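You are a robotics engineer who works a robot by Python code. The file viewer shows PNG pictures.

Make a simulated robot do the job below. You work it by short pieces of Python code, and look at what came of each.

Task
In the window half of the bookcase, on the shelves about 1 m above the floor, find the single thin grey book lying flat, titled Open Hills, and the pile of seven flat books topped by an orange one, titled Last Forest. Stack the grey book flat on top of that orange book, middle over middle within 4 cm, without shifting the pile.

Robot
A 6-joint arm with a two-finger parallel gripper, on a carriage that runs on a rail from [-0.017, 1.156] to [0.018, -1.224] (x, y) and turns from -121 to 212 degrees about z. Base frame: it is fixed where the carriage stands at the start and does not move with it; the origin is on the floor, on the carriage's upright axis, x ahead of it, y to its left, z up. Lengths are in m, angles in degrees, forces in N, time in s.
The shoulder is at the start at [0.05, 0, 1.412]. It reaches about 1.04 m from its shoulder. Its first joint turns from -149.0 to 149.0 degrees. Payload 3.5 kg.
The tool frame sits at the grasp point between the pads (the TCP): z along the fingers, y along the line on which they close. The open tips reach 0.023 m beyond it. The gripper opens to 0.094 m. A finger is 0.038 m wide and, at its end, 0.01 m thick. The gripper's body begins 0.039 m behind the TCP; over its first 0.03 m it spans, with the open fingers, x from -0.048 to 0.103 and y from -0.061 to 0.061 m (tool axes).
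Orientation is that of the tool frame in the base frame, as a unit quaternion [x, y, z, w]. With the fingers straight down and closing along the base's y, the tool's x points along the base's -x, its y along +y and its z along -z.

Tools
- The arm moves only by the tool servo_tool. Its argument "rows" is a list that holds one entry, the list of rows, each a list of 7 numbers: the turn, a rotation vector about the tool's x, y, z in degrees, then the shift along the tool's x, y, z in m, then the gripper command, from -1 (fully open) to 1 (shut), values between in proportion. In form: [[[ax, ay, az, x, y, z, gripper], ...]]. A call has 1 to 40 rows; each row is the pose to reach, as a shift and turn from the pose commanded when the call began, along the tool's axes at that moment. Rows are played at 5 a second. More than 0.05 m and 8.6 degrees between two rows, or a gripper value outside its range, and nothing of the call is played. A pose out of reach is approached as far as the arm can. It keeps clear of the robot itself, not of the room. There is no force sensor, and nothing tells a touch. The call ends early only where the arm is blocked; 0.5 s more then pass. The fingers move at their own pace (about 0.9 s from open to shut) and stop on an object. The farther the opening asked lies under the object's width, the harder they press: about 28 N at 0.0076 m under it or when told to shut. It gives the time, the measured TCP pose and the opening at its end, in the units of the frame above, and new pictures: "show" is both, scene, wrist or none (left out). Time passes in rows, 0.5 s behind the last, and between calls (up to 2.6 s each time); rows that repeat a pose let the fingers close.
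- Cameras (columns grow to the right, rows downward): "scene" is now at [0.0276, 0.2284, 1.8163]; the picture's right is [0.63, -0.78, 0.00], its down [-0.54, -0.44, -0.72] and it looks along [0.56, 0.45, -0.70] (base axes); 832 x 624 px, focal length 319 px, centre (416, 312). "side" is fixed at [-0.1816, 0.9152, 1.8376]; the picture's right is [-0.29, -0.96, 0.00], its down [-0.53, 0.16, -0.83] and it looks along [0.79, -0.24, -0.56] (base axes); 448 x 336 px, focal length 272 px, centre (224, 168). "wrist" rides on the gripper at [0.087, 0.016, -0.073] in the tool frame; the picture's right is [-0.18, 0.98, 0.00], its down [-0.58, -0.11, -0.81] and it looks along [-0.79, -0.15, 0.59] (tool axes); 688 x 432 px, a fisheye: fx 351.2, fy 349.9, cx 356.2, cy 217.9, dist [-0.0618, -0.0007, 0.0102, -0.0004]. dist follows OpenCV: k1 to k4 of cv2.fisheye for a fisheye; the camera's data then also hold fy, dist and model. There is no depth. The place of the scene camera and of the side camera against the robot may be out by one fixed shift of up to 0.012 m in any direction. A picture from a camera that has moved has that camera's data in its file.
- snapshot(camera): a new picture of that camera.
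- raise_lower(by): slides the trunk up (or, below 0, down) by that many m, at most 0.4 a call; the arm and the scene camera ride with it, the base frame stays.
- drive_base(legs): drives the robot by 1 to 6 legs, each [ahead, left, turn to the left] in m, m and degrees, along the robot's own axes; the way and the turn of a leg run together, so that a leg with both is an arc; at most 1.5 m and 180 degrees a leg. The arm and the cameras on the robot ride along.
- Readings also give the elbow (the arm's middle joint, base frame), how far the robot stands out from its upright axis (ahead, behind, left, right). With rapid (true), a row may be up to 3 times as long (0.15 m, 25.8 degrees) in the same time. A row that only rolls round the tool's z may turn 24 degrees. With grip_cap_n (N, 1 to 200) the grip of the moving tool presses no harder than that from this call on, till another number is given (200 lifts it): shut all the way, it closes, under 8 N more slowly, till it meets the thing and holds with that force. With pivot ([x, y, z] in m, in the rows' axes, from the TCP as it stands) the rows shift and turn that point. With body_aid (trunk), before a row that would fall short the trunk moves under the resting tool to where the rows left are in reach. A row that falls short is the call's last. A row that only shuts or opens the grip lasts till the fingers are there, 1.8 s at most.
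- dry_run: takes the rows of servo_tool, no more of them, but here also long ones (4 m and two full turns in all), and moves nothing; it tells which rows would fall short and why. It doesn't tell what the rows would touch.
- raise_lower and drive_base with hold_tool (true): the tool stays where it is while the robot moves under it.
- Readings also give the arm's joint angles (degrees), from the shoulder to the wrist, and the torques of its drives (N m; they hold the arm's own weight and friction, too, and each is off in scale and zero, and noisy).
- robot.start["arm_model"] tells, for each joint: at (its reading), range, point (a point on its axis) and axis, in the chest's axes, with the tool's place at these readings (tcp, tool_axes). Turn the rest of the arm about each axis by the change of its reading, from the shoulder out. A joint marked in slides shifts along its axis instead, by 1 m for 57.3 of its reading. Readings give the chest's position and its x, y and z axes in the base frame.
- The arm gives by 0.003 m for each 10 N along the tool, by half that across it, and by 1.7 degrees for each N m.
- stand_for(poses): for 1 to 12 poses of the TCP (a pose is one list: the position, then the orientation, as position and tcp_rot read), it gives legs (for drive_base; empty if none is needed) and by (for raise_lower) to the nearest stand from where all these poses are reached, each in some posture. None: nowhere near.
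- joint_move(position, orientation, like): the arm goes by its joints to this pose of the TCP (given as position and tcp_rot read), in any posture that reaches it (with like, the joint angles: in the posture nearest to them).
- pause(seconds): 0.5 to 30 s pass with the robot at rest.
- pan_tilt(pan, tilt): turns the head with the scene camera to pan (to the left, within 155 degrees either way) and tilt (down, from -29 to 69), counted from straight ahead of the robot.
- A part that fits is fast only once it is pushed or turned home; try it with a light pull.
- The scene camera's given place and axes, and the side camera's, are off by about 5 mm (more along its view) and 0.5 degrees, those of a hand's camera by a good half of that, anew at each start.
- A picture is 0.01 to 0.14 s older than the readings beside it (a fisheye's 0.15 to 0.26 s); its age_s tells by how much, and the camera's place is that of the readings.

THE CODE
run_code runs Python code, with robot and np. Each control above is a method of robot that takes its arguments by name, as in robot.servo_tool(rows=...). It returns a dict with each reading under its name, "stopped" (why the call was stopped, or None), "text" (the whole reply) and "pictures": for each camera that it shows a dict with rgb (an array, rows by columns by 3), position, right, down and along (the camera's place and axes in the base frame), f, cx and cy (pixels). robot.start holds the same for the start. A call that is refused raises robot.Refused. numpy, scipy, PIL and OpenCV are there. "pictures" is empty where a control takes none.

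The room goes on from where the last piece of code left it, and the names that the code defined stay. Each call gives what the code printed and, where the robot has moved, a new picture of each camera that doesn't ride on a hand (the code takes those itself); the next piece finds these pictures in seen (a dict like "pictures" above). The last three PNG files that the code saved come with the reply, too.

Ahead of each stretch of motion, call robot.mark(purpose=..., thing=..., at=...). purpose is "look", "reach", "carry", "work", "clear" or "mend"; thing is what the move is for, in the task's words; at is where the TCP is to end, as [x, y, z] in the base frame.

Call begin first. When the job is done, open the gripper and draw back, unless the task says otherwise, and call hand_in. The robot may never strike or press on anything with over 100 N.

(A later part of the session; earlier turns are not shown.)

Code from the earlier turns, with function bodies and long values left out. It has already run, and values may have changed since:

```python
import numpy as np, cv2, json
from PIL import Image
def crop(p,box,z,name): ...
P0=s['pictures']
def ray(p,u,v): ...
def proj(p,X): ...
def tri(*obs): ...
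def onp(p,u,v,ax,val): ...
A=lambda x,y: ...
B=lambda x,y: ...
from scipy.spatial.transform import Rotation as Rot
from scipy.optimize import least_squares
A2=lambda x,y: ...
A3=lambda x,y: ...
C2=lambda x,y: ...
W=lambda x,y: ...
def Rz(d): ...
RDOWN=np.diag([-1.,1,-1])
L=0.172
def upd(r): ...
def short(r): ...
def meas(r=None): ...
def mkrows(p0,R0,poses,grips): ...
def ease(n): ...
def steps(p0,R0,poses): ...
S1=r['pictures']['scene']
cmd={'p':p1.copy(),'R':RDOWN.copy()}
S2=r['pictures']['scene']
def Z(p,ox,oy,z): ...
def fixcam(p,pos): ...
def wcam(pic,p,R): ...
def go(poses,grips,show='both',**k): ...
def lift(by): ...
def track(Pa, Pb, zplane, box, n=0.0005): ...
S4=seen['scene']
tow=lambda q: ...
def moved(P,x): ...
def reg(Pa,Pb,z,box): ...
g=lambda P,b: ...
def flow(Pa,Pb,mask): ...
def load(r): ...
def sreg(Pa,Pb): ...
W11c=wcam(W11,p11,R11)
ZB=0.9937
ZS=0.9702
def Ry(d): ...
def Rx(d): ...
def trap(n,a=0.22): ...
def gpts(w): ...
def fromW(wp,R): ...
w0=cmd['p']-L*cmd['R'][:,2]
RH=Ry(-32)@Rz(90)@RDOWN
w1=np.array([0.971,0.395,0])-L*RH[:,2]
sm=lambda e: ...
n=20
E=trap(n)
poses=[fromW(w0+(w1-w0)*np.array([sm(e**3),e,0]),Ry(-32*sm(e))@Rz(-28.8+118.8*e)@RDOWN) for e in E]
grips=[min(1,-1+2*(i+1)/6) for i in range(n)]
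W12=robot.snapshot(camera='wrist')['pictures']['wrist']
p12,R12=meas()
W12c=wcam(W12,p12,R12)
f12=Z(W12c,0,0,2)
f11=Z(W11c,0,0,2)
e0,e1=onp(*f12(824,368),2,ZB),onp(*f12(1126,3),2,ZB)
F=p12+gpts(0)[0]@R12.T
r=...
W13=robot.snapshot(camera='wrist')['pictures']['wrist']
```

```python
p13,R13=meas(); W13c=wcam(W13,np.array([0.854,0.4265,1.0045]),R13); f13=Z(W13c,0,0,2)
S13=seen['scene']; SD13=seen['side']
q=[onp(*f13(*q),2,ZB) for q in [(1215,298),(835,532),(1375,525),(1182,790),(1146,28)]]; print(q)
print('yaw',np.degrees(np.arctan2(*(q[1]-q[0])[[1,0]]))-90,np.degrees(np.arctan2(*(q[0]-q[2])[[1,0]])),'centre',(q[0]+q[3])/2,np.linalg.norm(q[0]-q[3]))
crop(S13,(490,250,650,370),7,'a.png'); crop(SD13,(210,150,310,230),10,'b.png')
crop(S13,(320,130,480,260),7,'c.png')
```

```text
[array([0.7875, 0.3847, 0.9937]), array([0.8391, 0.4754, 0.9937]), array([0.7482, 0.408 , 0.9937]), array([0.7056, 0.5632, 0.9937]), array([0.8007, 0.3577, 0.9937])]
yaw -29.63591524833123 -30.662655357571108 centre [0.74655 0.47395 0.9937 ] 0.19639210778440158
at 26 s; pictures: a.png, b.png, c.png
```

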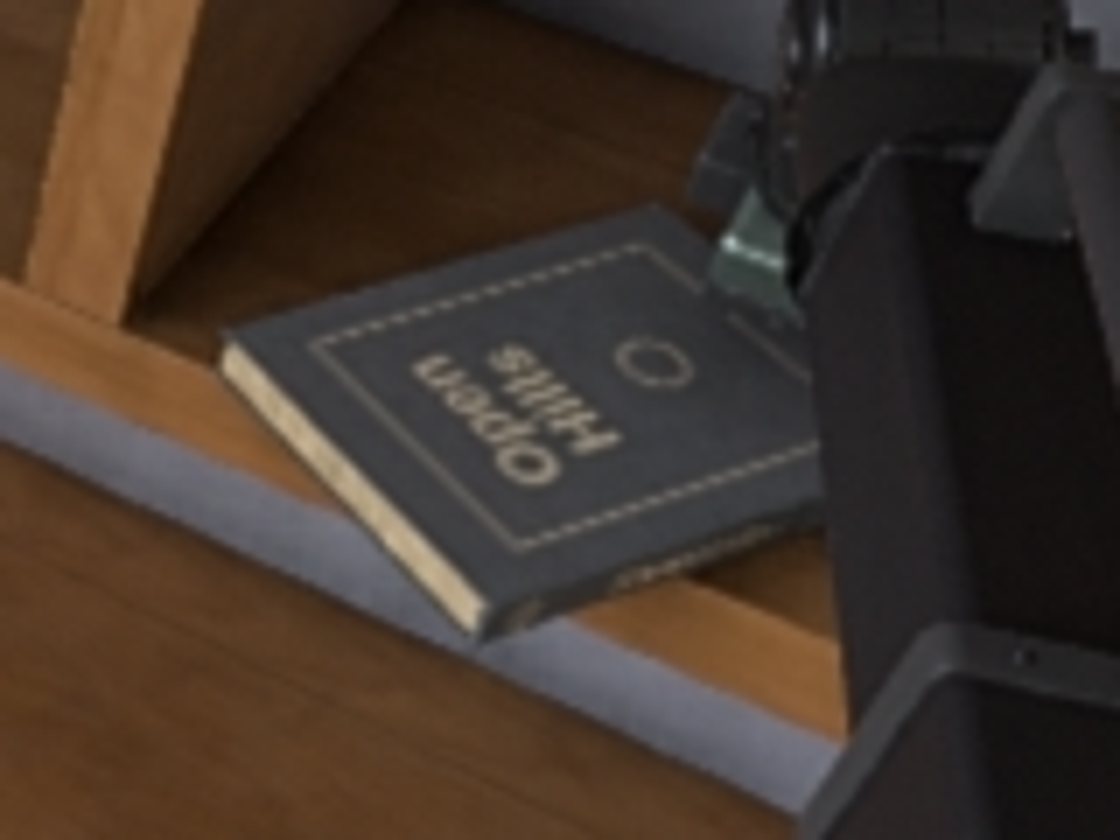

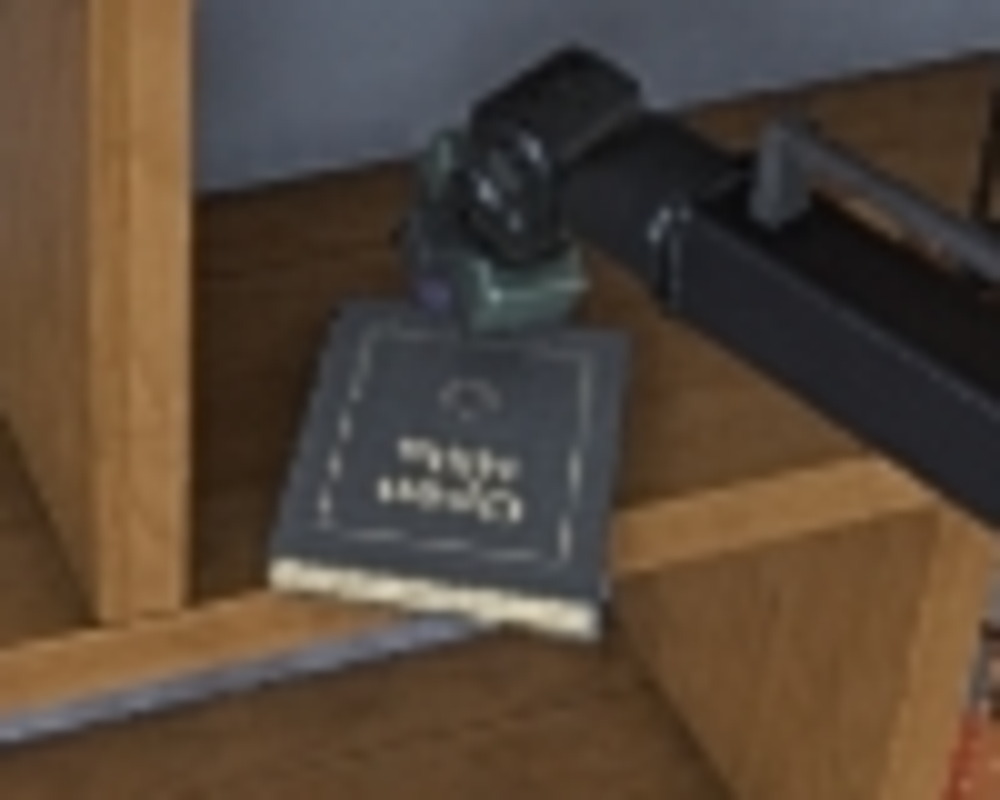

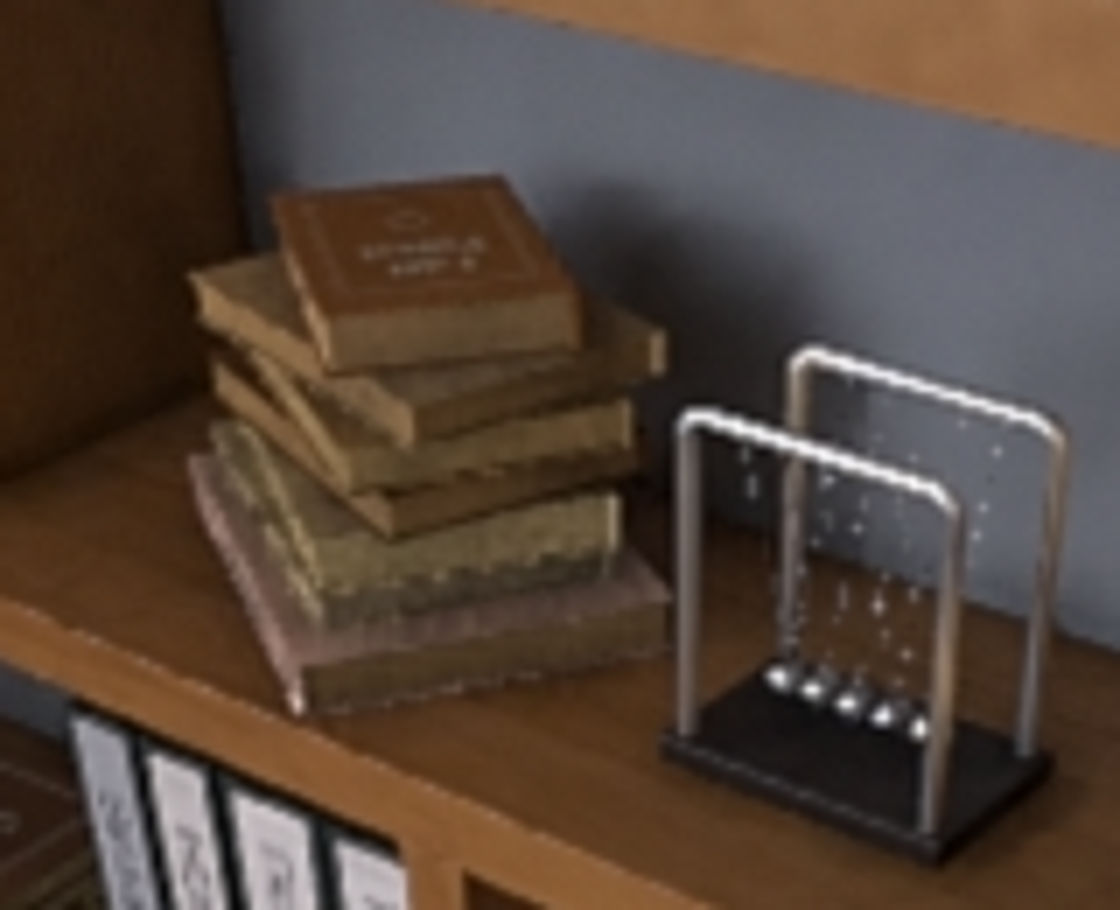

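```python
def RL(yaw,tilt=90): return Rz(yaw)@Ry(-tilt)@Rz(90)@RDOWN
cen=np.array([0.7468,0.474,0]); ax=np.array([np.cos(np.radians(-30.1)),np.sin(np.radians(-30.1)),0]); lat=np.array([-ax[1],ax[0],0])
corner=cen-0.1025*ax-0.0726*lat; dg=(cen-corner)/np.linalg.norm(cen-corner); yawG=np.degrees(np.arctan2(dg[1],dg[0])); print(corner,yawG)
w0=cmd['p']-L*cmd['R'][:,2]
w1=corner-(0.048+L)*dg; w1[2]=w0[2]
n=16; t=np.arange(1,n+1)/n
et=np.interp(t,np.r_[0,np.arange(1,12)/n],np.r_[0,trap(11,0.25)])
ew=np.interp(t,np.r_[2/n,np.arange(3,17)/n],np.r_[0,trap(14,0.3)])
poses=[fromW(w0+(w1-w0)*a,RL(yawG*a,32+58*b)) for a,b in zip(ew,et)]
gop=1-2*0.07/0.094
grips=[1+(gop-1)*np.clip((i-5)/5,0,1) for i in range(n)]
for (p,R),g in zip(poses,grips):
    P=[p+q@R.T for q in gpts(0.047*(1-g))]
    print(p.round(3),[round(float(q[:,2].min()),3) for q in P],round(P[0][:,0].max(),3))
robot.mark(purpose='reach',thing='grey book Open Hills',at=[0.653,0.465,0.983])
r=go(poses,grips)
if r and r['stopped'] is None:
    W14=robot.snapshot(camera='wrist')['pictures']['wrist']; p14,R14=meas(); S14=r['pictures']['scene']
    r=lift(0.983-1.1503); load(r)
    W15=robot.snapshot(camera='wrist')['pictures']['wrist']; p15,R15=meas()
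    crop(W14,(0,0,688,432),2,'a.png'); crop(W15,(0,0,688,432),2,'b.png')
```

```text
[0.6217123  0.46259486 0.        ] 5.209662473808428
[0.858 0.427 1.007] [0.982, 1.006, 1.031] 0.878
[0.867 0.427 1.013] [0.989, 1.008, 1.033] 0.889
[0.877 0.428 1.026] [1.002, 1.012, 1.038] 0.9
[0.878 0.429 1.041] [1.019, 1.019, 1.045] 0.902
[0.869 0.43  1.058] [1.038, 1.028, 1.054] 0.893
[0.848 0.433 1.077] [1.058, 1.038, 1.064] 0.873
[0.82  0.436 1.096] [1.073, 1.051, 1.076] 0.847
[0.788 0.44  1.116] [1.089, 1.064, 1.088] 0.816
[0.754 0.443 1.135] [1.102, 1.078, 1.1] 0.78
[0.718 0.446 1.147] [1.105, 1.087, 1.108] 0.743
[0.681 0.449 1.15 ] [1.101, 1.09, 1.111] 0.705
[0.644 0.452 1.15 ] [1.101, 1.09, 1.111] 0.668
[0.613 0.455 1.15 ] [1.101, 1.09, 1.111] 0.638
[0.591 0.457 1.15 ] [1.101, 1.09, 1.111] 0.616
[0.578 0.458 1.15 ] [1.101, 1.09, 1.111] 0.603
[0.574 0.458 1.15 ] [1.101, 1.09, 1.111] 0.599
steps (np.float64(0.03908212482035619), np.float64(7.050347701205745))
every row is in reach
t 29.5 pos [0.5743, 0.4579, 1.1495] q [0.523, -0.475, 0.478, -0.522] w 0.0699 stopped None
  J [-36.5, 0.0, 1.2, 1.2, -90.1, -31.3, -0.1] T [0.41, -0.01, 0.1, 0.17, -0.58, 0.09, -0.05] chest [-0.0027, 0.1788, 1.1507] base [-0.0006, 0.1816, -0.0]
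t 31.7 pos [0.5726, 0.4592, 0.9816] q [0.523, -0.475, 0.478, -0.522] w 0.0699 stopped None
  J [-36.5, 0.0, 1.2, 1.2, -90.2, -31.3, 0.0] T [-0.1, -0.05, -0.17, -0.06, -0.6, 0.0, 0.0] chest [-0.0016, 0.1789, 0.9827] base [-0.0006, 0.1816, -0.0]
  pitch [0.0, 0.0, 1.0] trunk [-0.507, 0.463]
at 32 s; pictures: scene, side, a.png, b.png
```

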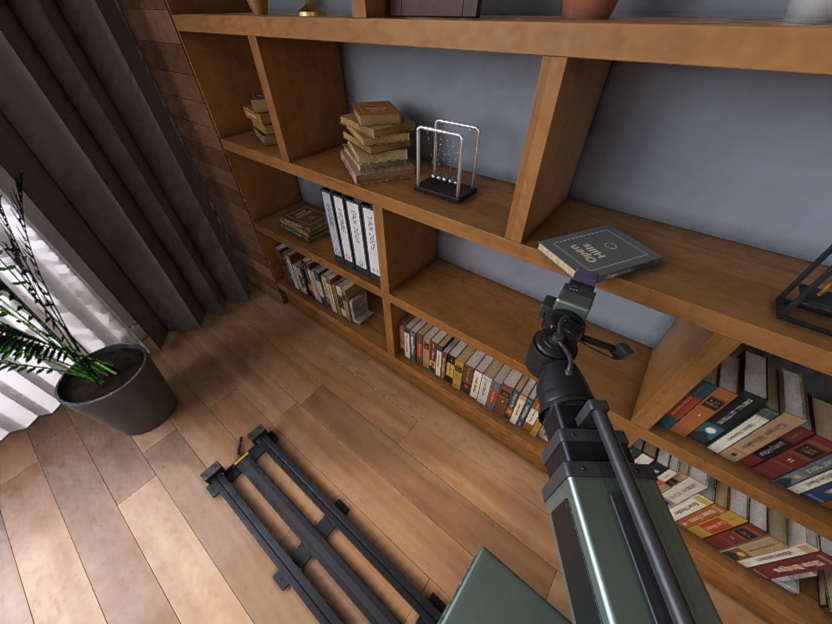

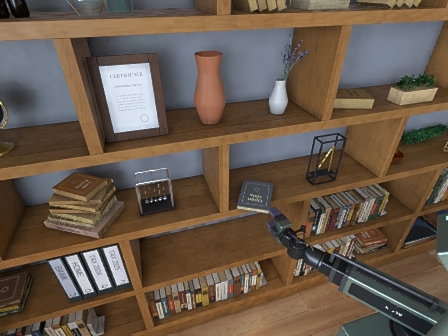

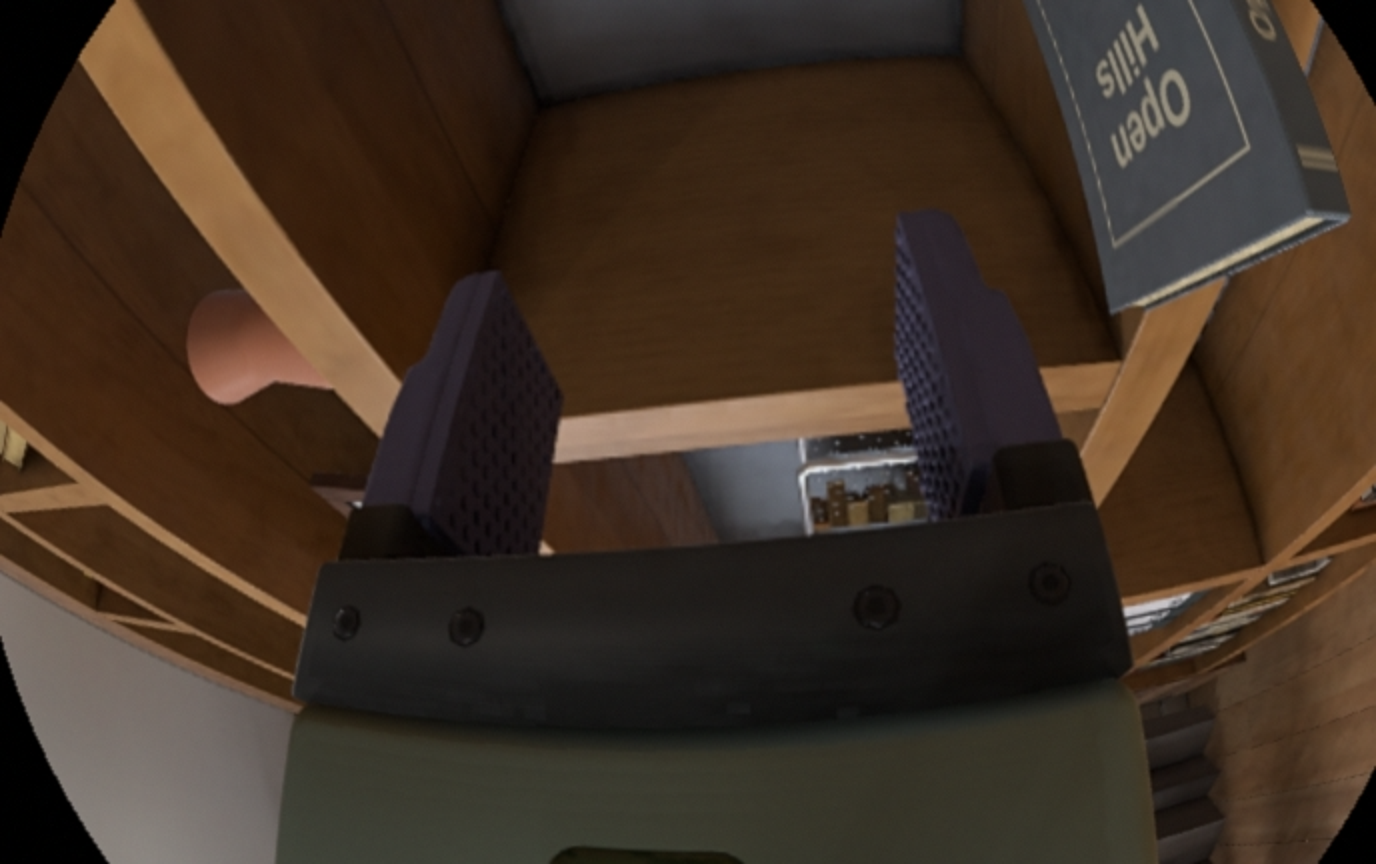

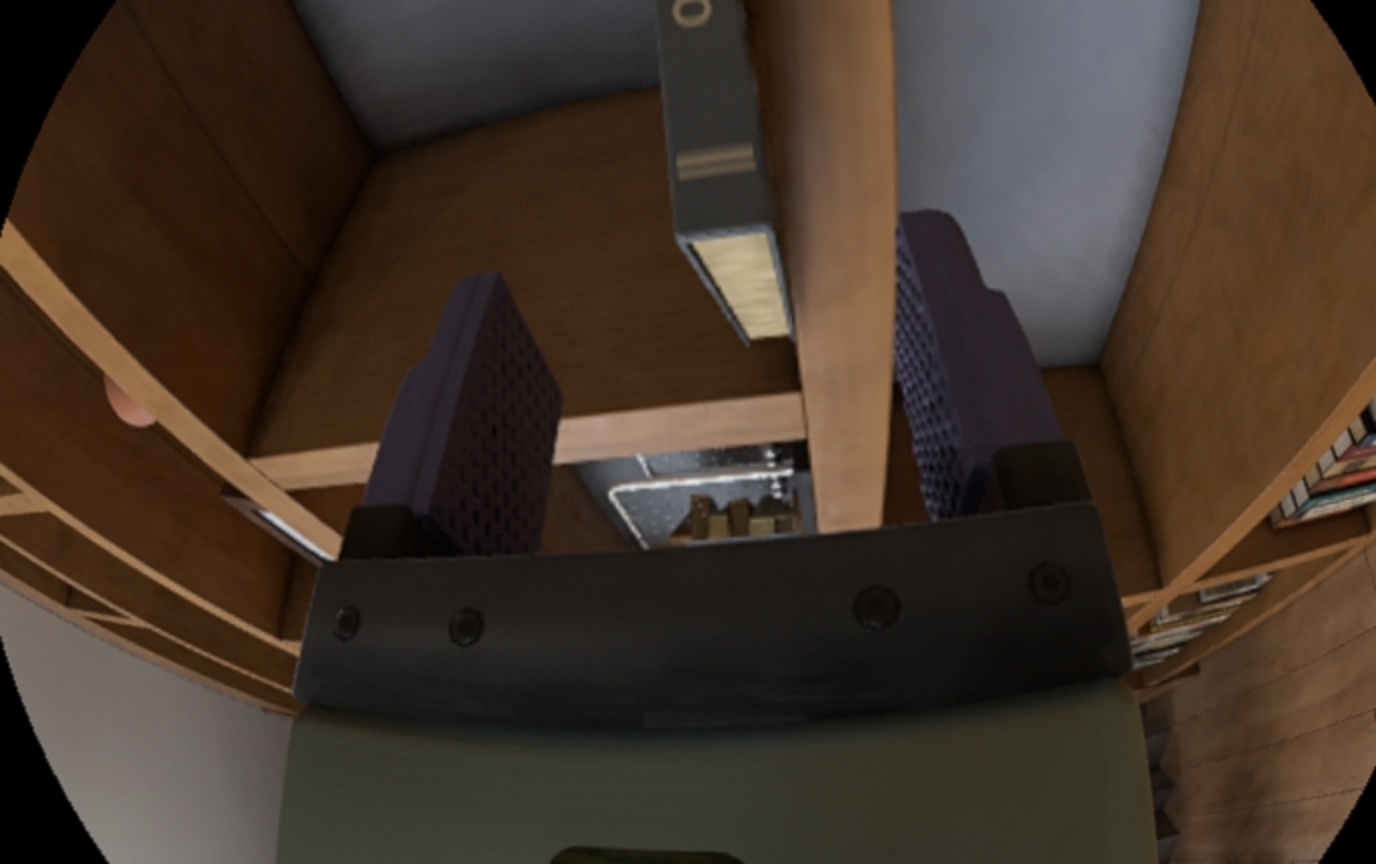

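```python
pA=np.array([0.5737,0.4585,1.1495]); pB=pA-[0,0,0.1673]
W14c=wcam(W14,pA,R14); W15c=wcam(W15,pB,R15); f14=Z(W14c,0,0,2); f15=Z(W15c,0,0,2)
print('corner top',tri(f14(1309,212),f15(678,238)),'bot',tri(f14(1349,217),f15(772,225)))
print('FL top',tri(f14(1111,313),f15(748,345)))
print('div',tri(f14(1119,361),f15(801,391)))
print([onp(*f14(*q),2,ZB) for q in [(1249,148),(1114,247),(1309,212),(1111,313)]])
print(Rot.from_matrix(R15@RL(yawG).T).as_rotvec(degrees=True), W14['position'],W15['position'])
S15=seen['scene']
crop(S15,(500,210,680,420),5,'a.png')
```

```text
corner top (array([0.6211, 0.4627, 0.9894]), [0.0001, 0.0001]) bot (array([0.6215, 0.4634, 0.9694]), [0.0003, 0.0003])
FL top (array([0.6962, 0.5962, 0.9902]), [0.0002, 0.0002])
div (array([0.6994, 0.6398, 0.9707]), [0.0003, 0.0003])
[array([0.6492, 0.4639, 0.9937]), array([0.7057, 0.5633, 0.9937]), array([0.6177, 0.4598, 0.9937]), array([0.6914, 0.5906, 0.9937])]
[-0.223725   -0.12488139  0.06310122] [0.509  0.3634 1.1339] [0.5096 0.365  0.9661]
at 32 s; pictures: a.png
```

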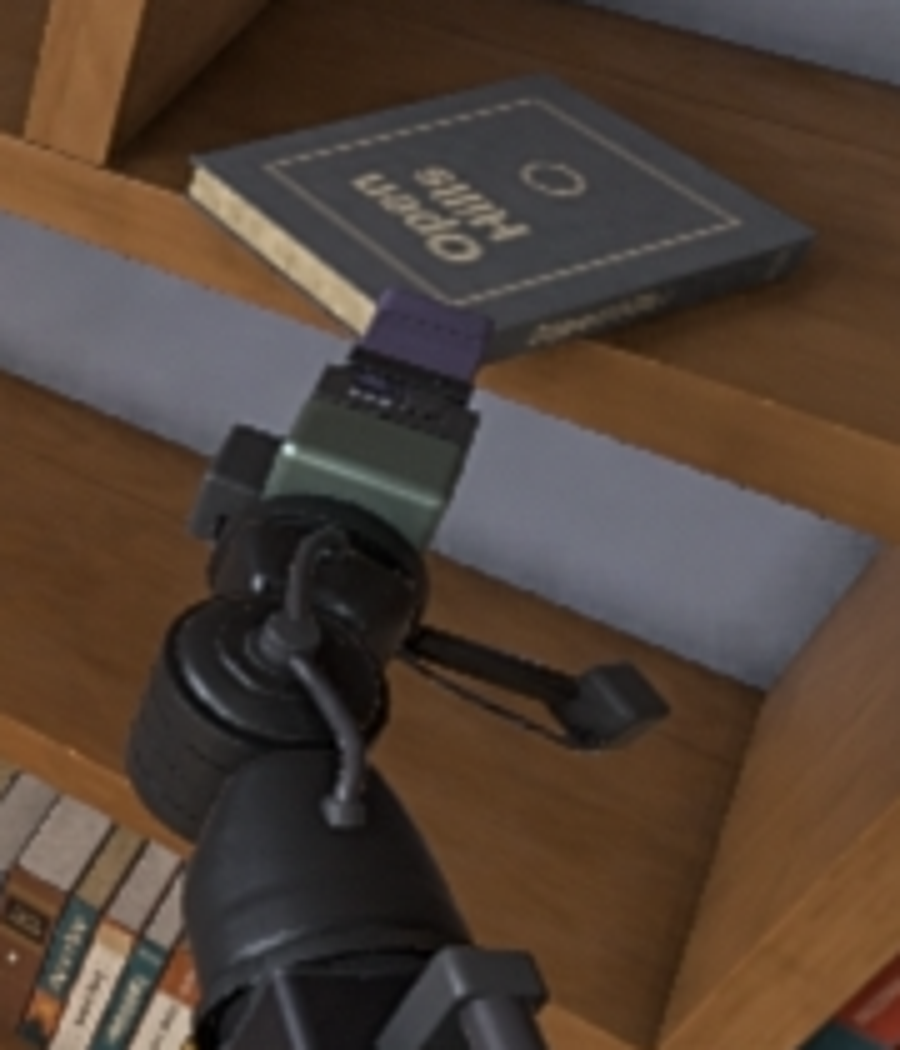

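```python
p0=cmd['p'].copy(); RG=cmd['R'].copy()
d=np.array([0.652,0.4658,0])-np.array([0.5737,0.4585,0])
poses=[(p0+d*e,RG) for e in trap(7,0.35)]; poses+= [poses[-1]]*3
g5=1-2*0.05/0.094
grips=list(np.linspace(gop,g5,7))+[1,1,1]
robot.mark(purpose='reach',thing='grey book Open Hills',at=[0.652,0.466,0.982])
r=go(poses,grips); load(r)
W16=robot.snapshot(camera='wrist')['pictures']['wrist']; p16,R16=meas()
crop(W16,(0,0,688,432),2,'a.png')
```

```text
steps (np.float64(0.017283419225465068), np.float64(0.0))
every row is in reach
t 34.4 pos [0.6521, 0.4653, 0.9829] q [-0.522, 0.475, -0.478, 0.523] w 0.0209 stopped None
  J [-31.9, 0.0, 3.2, 3.2, -90.4, -26.7, 0.3] T [0.04, -0.04, 0.02, -0.46, -0.02, 0.02, -0.13] chest [-0.0033, 0.1799, 0.9817] base [-0.0006, 0.1816, -0.0]
  pitch [-0.0004, -0.0002, 1.0] trunk [-0.507, 0.463]
at 34 s; pictures: scene, side, a.png
```

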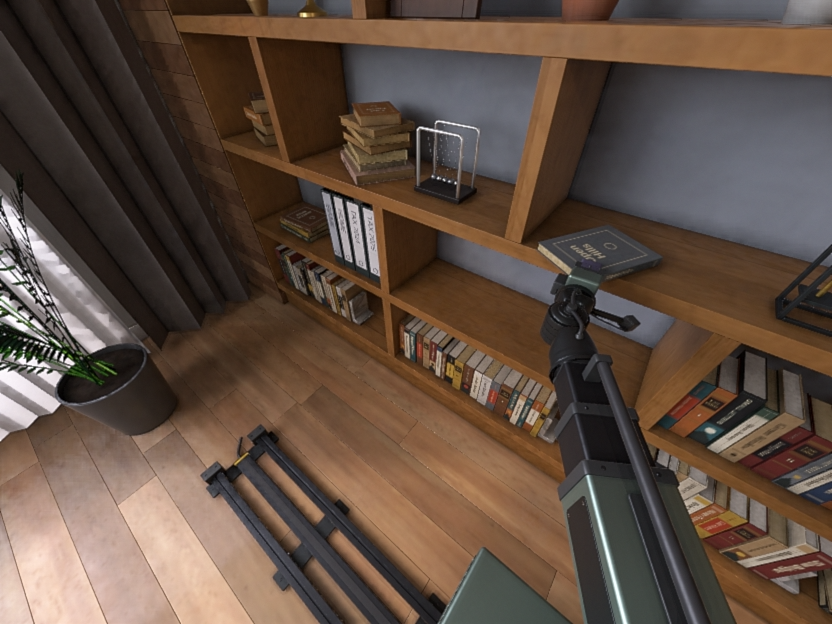

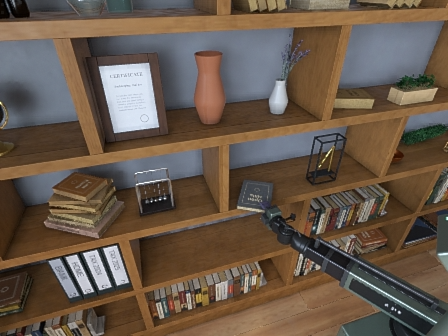

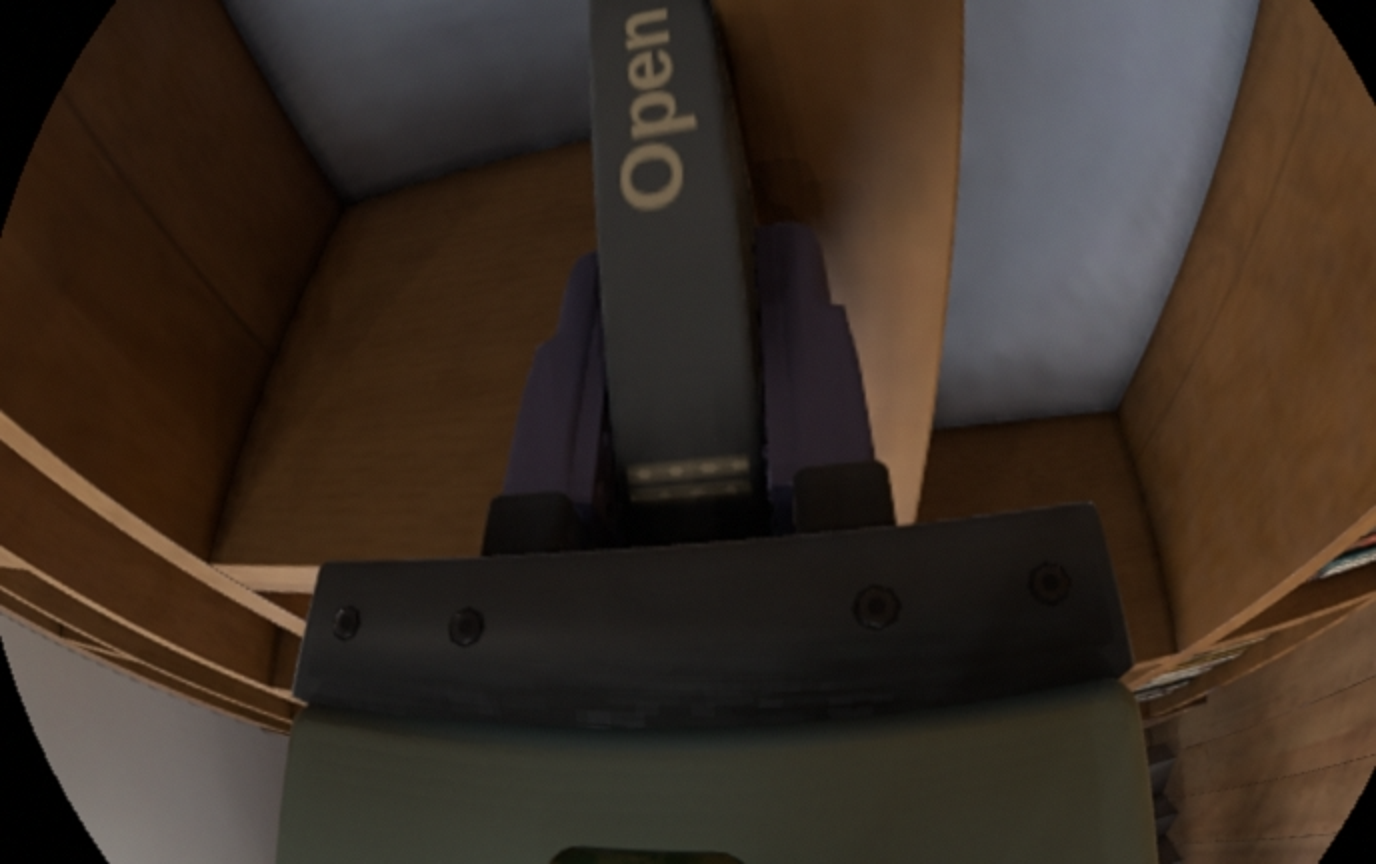

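```python
S16=seen['scene']; SD16=seen['side']
robot.mark(purpose='carry',thing='grey book Open Hills',at=[0.652,0.466,1.008])
r=lift(0.025); load(r)
```

```text
t 35.3 pos [0.652, 0.467, 1.0051] q [0.524, -0.478, 0.476, -0.521] w 0.0209 stopped None
  J [-31.9, 0.0, 3.2, 3.2, -89.4, -26.6, -0.5] T [-0.07, -0.03, -0.1, -0.11, -1.12, 0.0, 0.0] chest [-0.0028, 0.1786, 1.0083] base [-0.0006, 0.1816, -0.0]
  pitch [0.0004, 0.0001, 1.0] trunk [-0.532, 0.438]
at 35 s; pictures: scene, side
```

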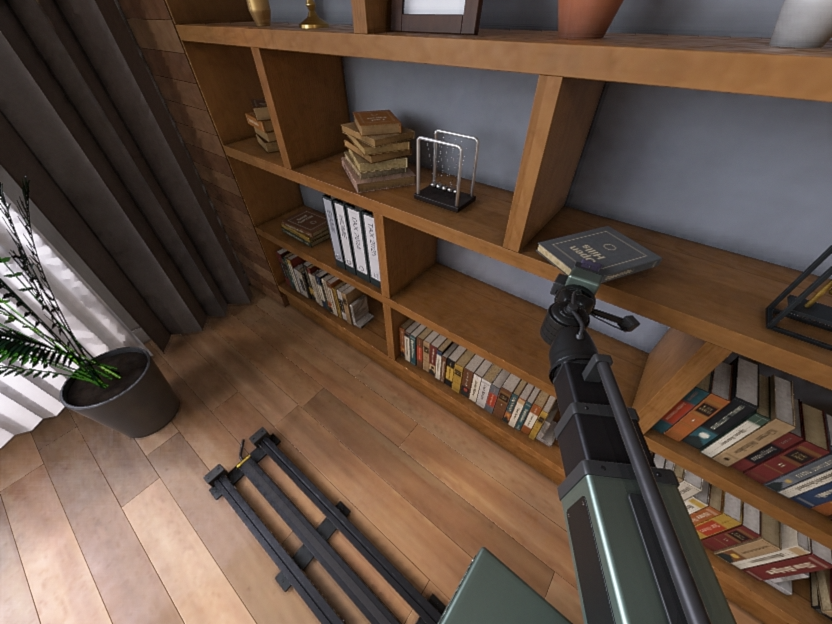

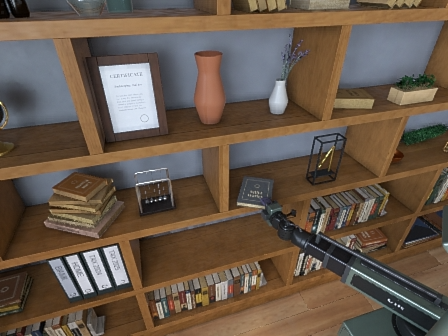

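```python
W17=robot.snapshot(camera='wrist')['pictures']['wrist']; p17,R17=meas(); S17=seen['scene']; SD17=seen['side']
Image.fromarray(np.hstack([W16['rgb'][:300,220:500],W17['rgb'][:300,220:500]])).resize((1680,900),Image.BICUBIC).save('a.png')
Image.fromarray(np.hstack([S16['rgb'][210:300,520:680],S17['rgb'][210:300,520:680]])).resize((1600,450),Image.BICUBIC).save('b.png')
crop(SD17,(30,160,140,250),10,'c.png')
```

```text
at 35 s; pictures: a.png, b.png, c.png
```

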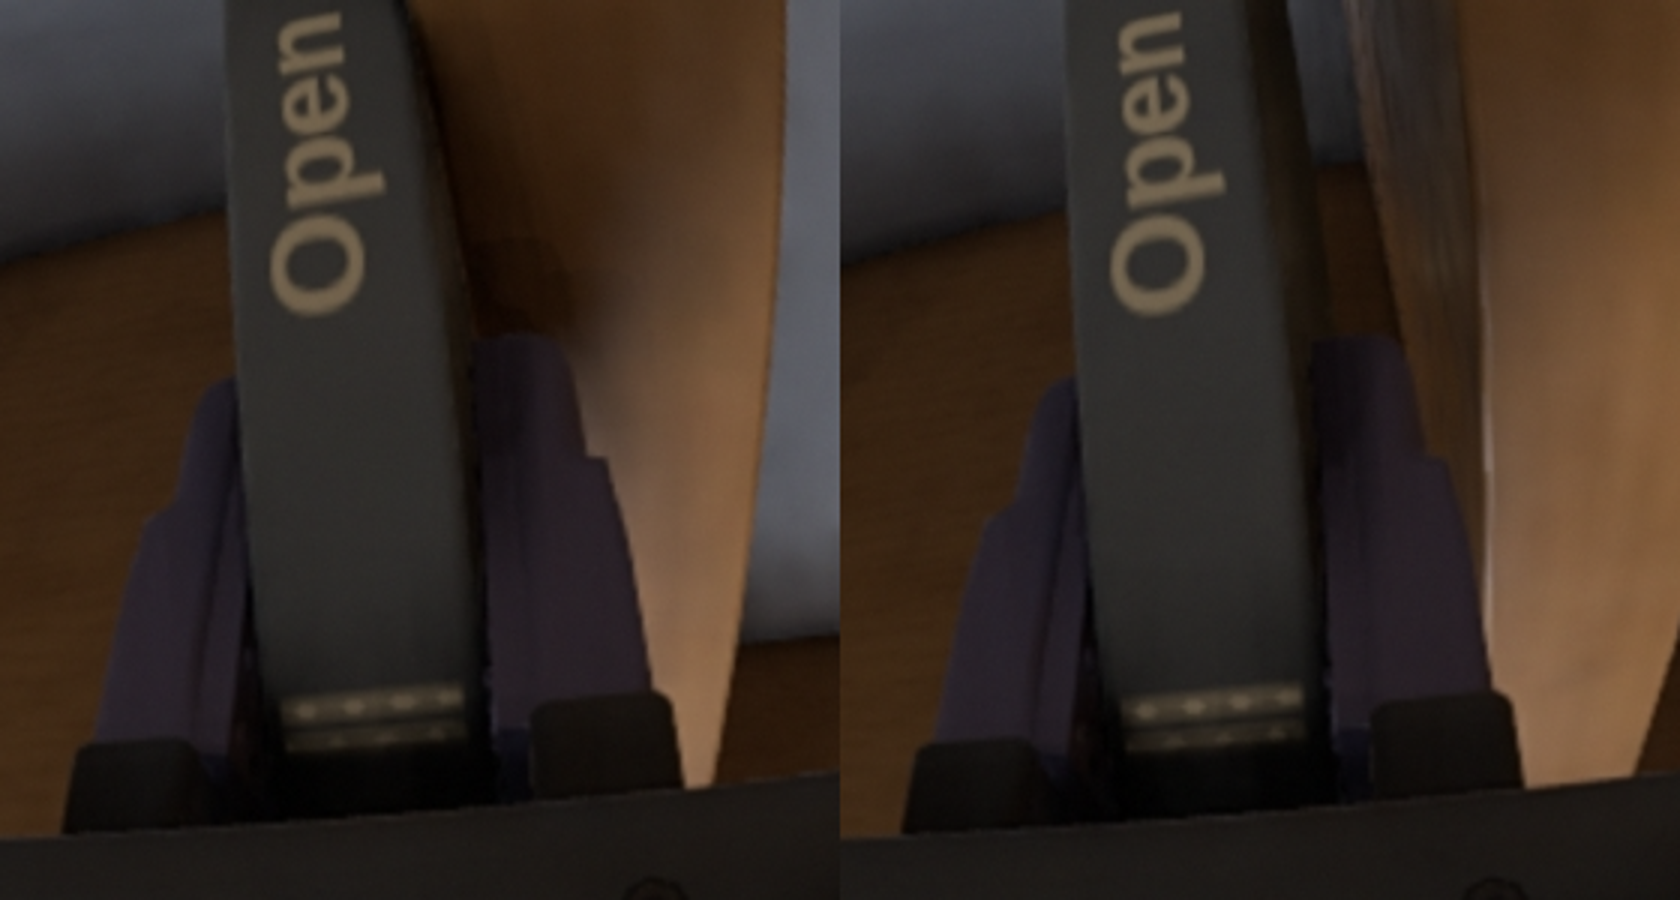

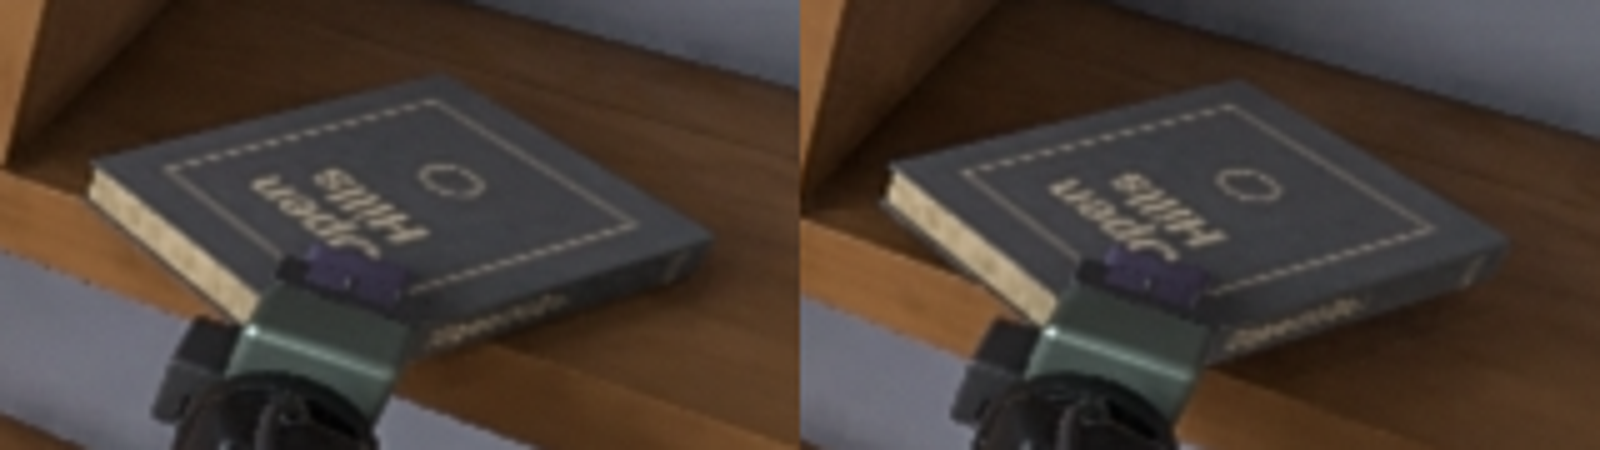

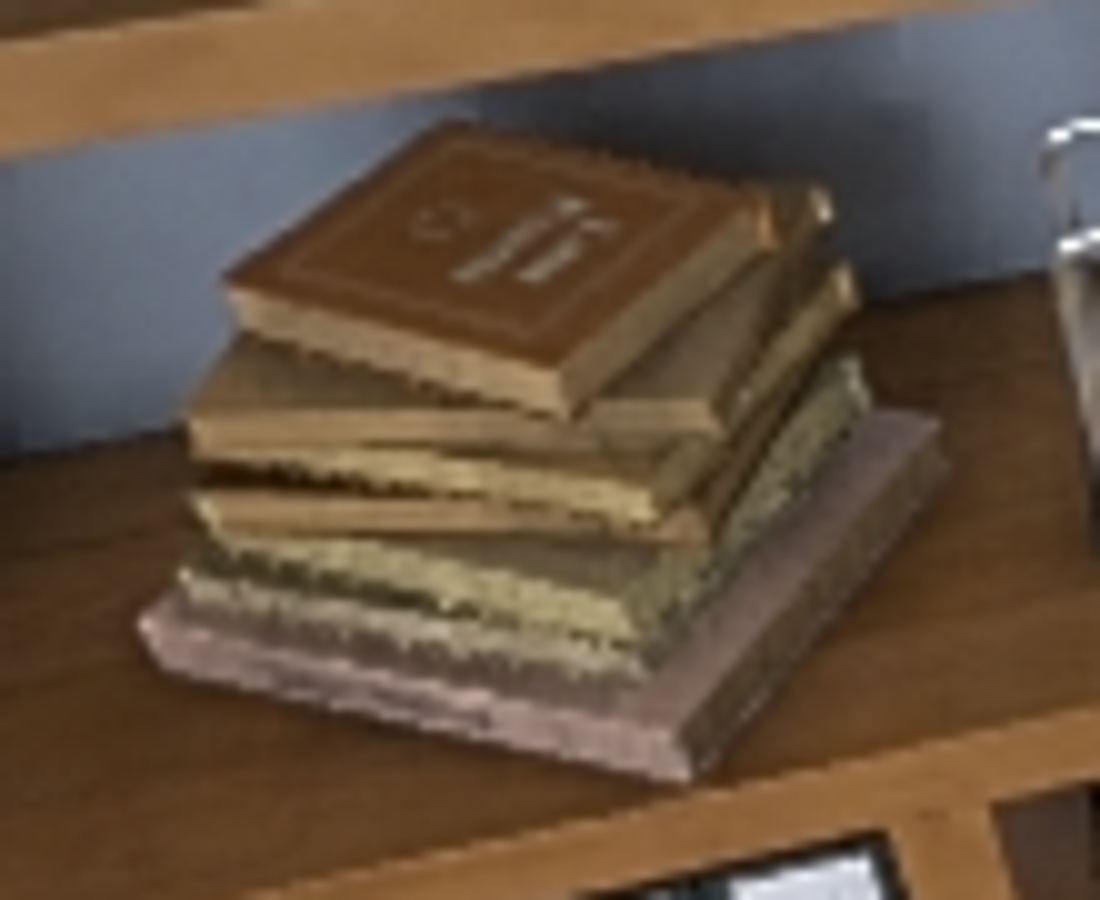

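```python
print('settled axes',S15['along'],S15['right'],S17['along'],S17['right'])
crop(S15,(320,80,450,200),9,'a.png'); crop(S1,(335,200,445,300),10,'b.png'); crop(S4,(330,150,440,255),10,'c.png')
print('plant',tri((S1,33,247),(P0['scene'],20,232),(S2,33,247)),tri((S1,95,265),(P0['scene'],80,260),(S13,37,203),(S15,21,175)))
```

```text
settled axes [ 0.5601  0.4502 -0.6954] [ 0.6265 -0.7795  0.    ] [ 0.5601  0.4502 -0.6954] [ 6.264e-01 -7.795e-01 -1.000e-04]
plant (array([-0.0715,  2.1477,  1.1682]), [0.0011, 0.0023, 0.0012]) (array([0.0311, 2.2426, 0.9713]), [0.0137, 0.0286, 0.0396, 0.0321])
at 35 s; pictures: a.png, b.png, c.png
```

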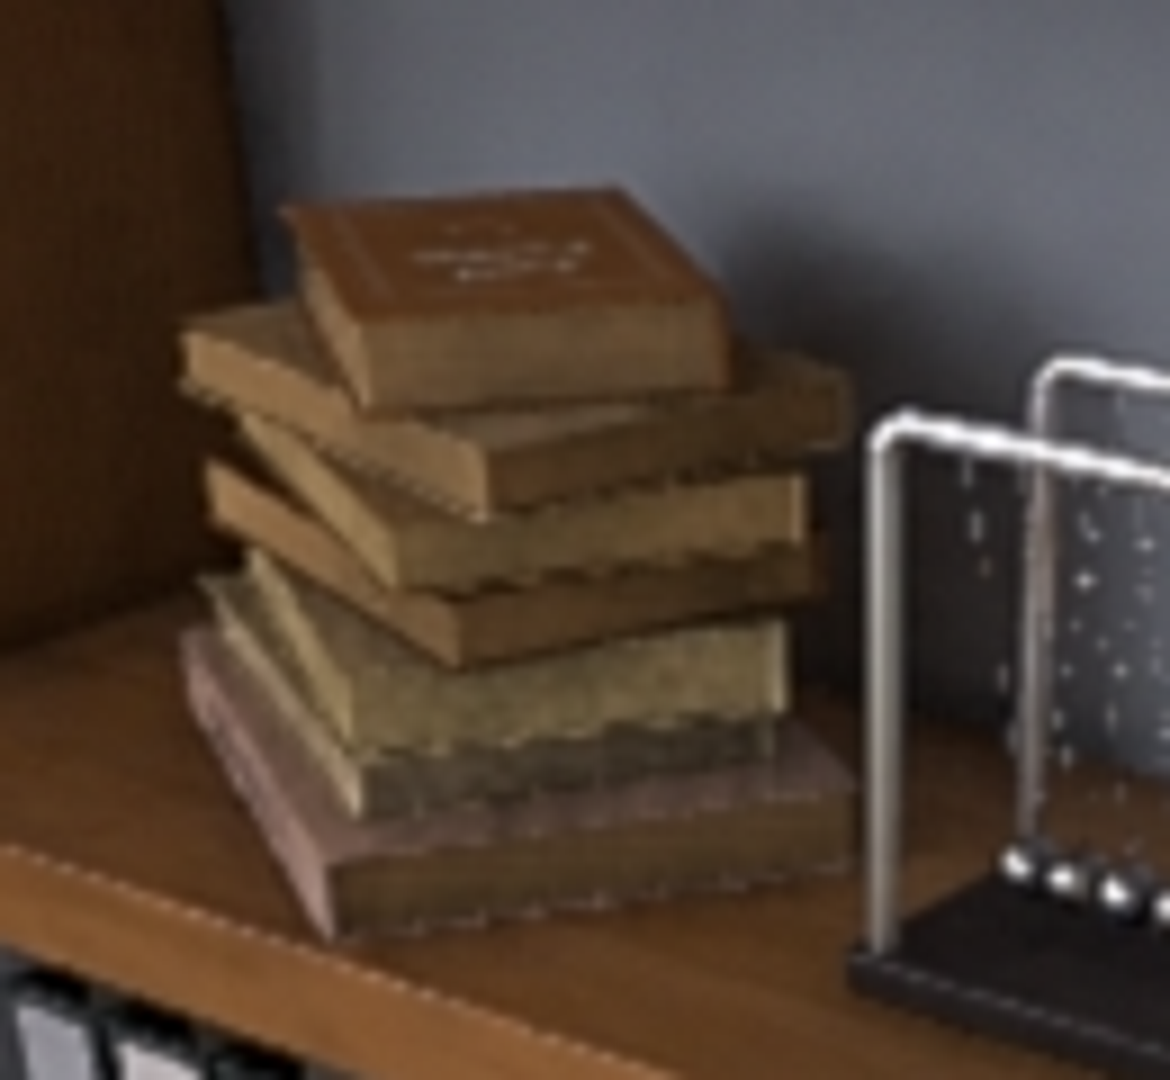

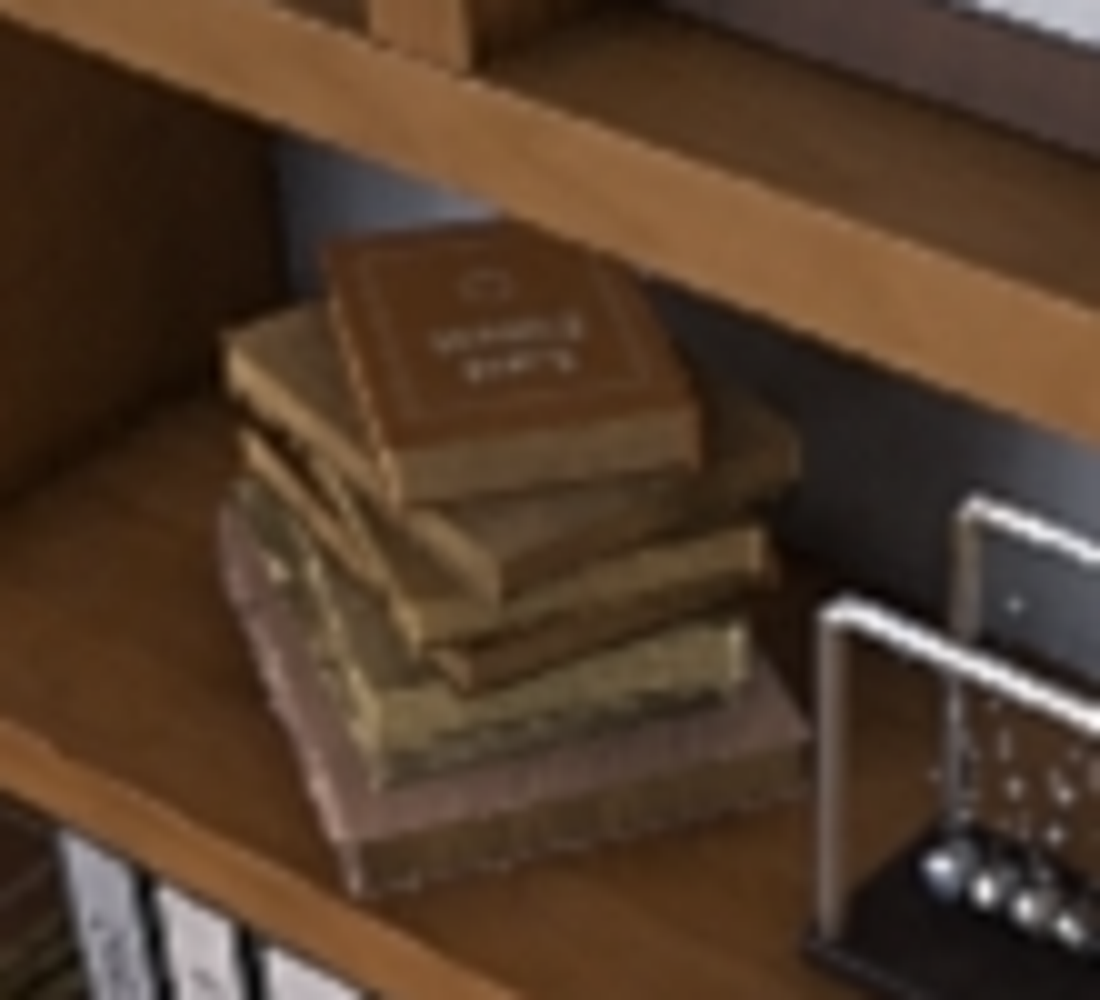

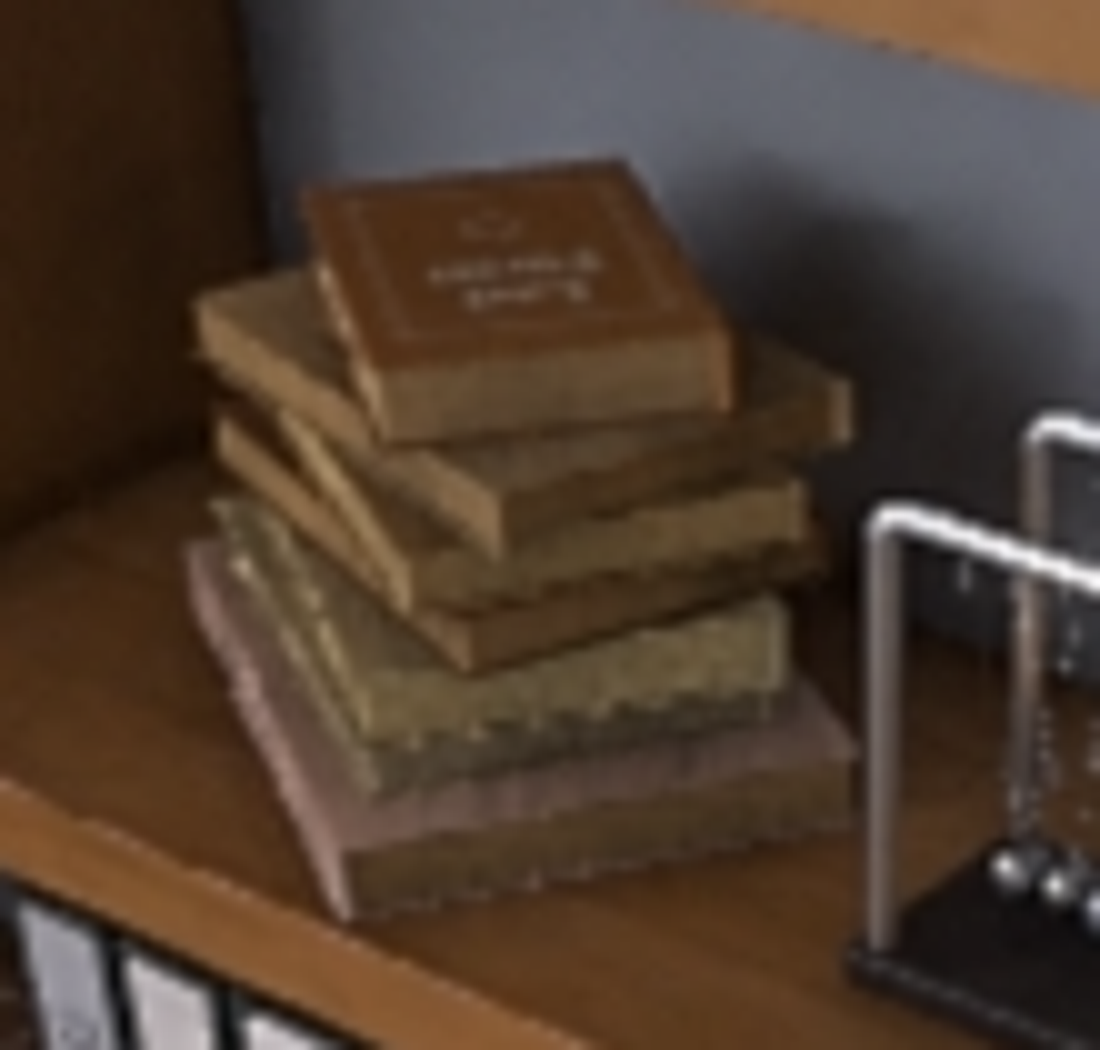

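```python
ZB=0.9932; ZS=0.9720
def bookc(c,yaw,z=ZB):
    a=np.array([np.cos(np.radians(yaw)),np.sin(np.radians(yaw)),0]); l=np.array([-a[1],a[0],0]); c=np.array([c[0],c[1],z])
    return {'FL':c-.1025*a+.0726*l,'FR':c-.1025*a-.0726*l,'BR':c+.1025*a-.0726*l,'BL':c+.1025*a+.0726*l}
b0=bookc((0.862,0.4408),-31); b1=bookc((0.7468,0.4742),-30.1)
a13=Z(S13,490,250,7); d13=Z(SD13,210,150,10); a15=Z(S15,500,210,5)
known=[(b0['FL'],A(725,552),B(861,236)),(b0['FR'],A(815,669),B(977,254)),(b0['BR'],A(1021,606),B(997,160)),(b0['BL'],A(920,498),B(892,146)),
 (b1['FL'],a13(222,333),d13(272,556),a15(191,158)),(b1['FR'],a13(488,606),d13(603,603)),(b1['BL'],a13(655,203),d13(345,303),a15(545,73)),(b1['BR'],d13(632,331),a15(815,236)),
 (np.array([0.696,0.6305,ZS]),A(590,605),B(833,324),a13(124,326),d13(187,608),a15(107,167)),(np.array([0.6955,0.673,ZS]),A(549,585),B(801,329),a13(24,290),d13(97,623),a15(24,139))]
q15=Z(S15,320,80,9); q1=Z(S1,335,200,10); q4=Z(S4,330,150,10); q13=Z(S13,320,130,7); qs=Z(SD17,30,160,10)
free={'oF':[q15(362,321),q1(394,451),q4(376,373),q13(328,317),qs(562,370)],
 'oR':[q15(728,293),q1(699,400),q4(733,325),q13(580,287),qs(768,193)],
 'oB':[q15(620,187),q4(622,160),q13(501,174),qs(452,118)],
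 'oL':[q15(283,208),q1(322,242),q4(300,191),q13(270,196),qs(222,277)],
 'oFb':[q15(368,414),q1(398,506),q4(385,445),q13(333,375),qs(568,418)],
 '6L':[q15(178,325),q1(220,335),q4(190,301),q13(186,274),qs(186,414)],
 '6F':[q15(485,453),q1(497,563),q4(498,496),q13(413,403),qs(714,400)],
 '6R':[q15(850,372),q1(799,431),q4(851,378),q13(666,326),qs(826,188)],
 '1F':[q15(332,942),q1(358,897),q4(347,920),q13(301,716),qs(690,783)],
 'ldiv':[A3(315,487),C2(10,482)],'divtop':[A(617,275),B(836,58)],'rdiv':[A2(920,730),C2(1140,232)]}
names=list(free)
def corr(P,x):
    # x: shift (base) and turn (base) of that camera
    return moved(P,x)
isside=lambda P:P['rgb'].shape[1]==448
def res(x):
    xs,xd=x[:6],x[6:12]; out=[]
    def add(X,obs):
        for P,u,v in obs: out.extend((proj(corr(P,xd if isside(P) else xs),X)-[u,v])/0.4)
    for X,*obs in known: add(X,obs)
    for i,nm in enumerate(names): add(x[12+3*i:15+3*i],free[nm])
    out.extend(xs[:3]/0.008); out.extend(xs[3:]/0.009); out.extend(xd[:3]/0.008); out.extend(xd[3:]/0.009)
    for nm in('1F','ldiv','rdiv'): out.append((x[12+3*names.index(nm)+2]-ZS)/0.001)
    return np.array(out)
x0=np.r_[np.zeros(12),np.concatenate([tri(*free[nm])[0] for nm in names])]
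o=least_squares(res,x0,loss='soft_l1'); XS,XD=o.x[:6],o.x[6:12]
print(XS.round(4),XD.round(4),np.sqrt(np.mean(o.fun**2)))
PT={nm:o.x[12+3*i:15+3*i] for i,nm in enumerate(names)}
for nm in names: print(nm,PT[nm].round(4))
oc=(PT['oF']+PT['oR']+PT['oB']+PT['oL'])/4; print('centre',oc)
sv=(PT['oR']-PT['oF']+PT['oB']-PT['oL'])/2; lv=(PT['oL']-PT['oF']+PT['oB']-PT['oR'])/2
print(np.linalg.norm(sv),np.linalg.norm(lv),np.degrees(np.arctan2(sv[1],sv[0])),np.degrees(np.arctan2(lv[1],lv[0]))-90)
```

```text
[-0.0007  0.0085  0.0036  0.0001  0.0074 -0.0095] [-0.0017  0.0044 -0.0039  0.0013  0.0032 -0.0041] 0.9521578405499288
oF [0.7482 1.1945 1.1522]
oR [0.8469 1.1244 1.1527]
oB [0.9441 1.2593 1.1512]
oL [0.8461 1.3316 1.1518]
oFb [0.7522 1.1999 1.124 ]
6L [0.7987 1.3456 1.1231]
6F [0.7506 1.1464 1.122 ]
6R [0.8908 1.1086 1.1237]
1F [0.6947 1.1876 0.972 ]
ldiv [0.6881 1.5259 0.9717]
divtop [0.6955 0.6313 1.3185]
rdiv [ 0.7049 -0.2298  0.972 ]
centre [0.84631731 1.22742797 1.15198034]
0.12140497625205686 0.16733481685540214 -35.920902479374526 -35.64321229596942
at 35 s; pictures: none, as the robot has not moved
```

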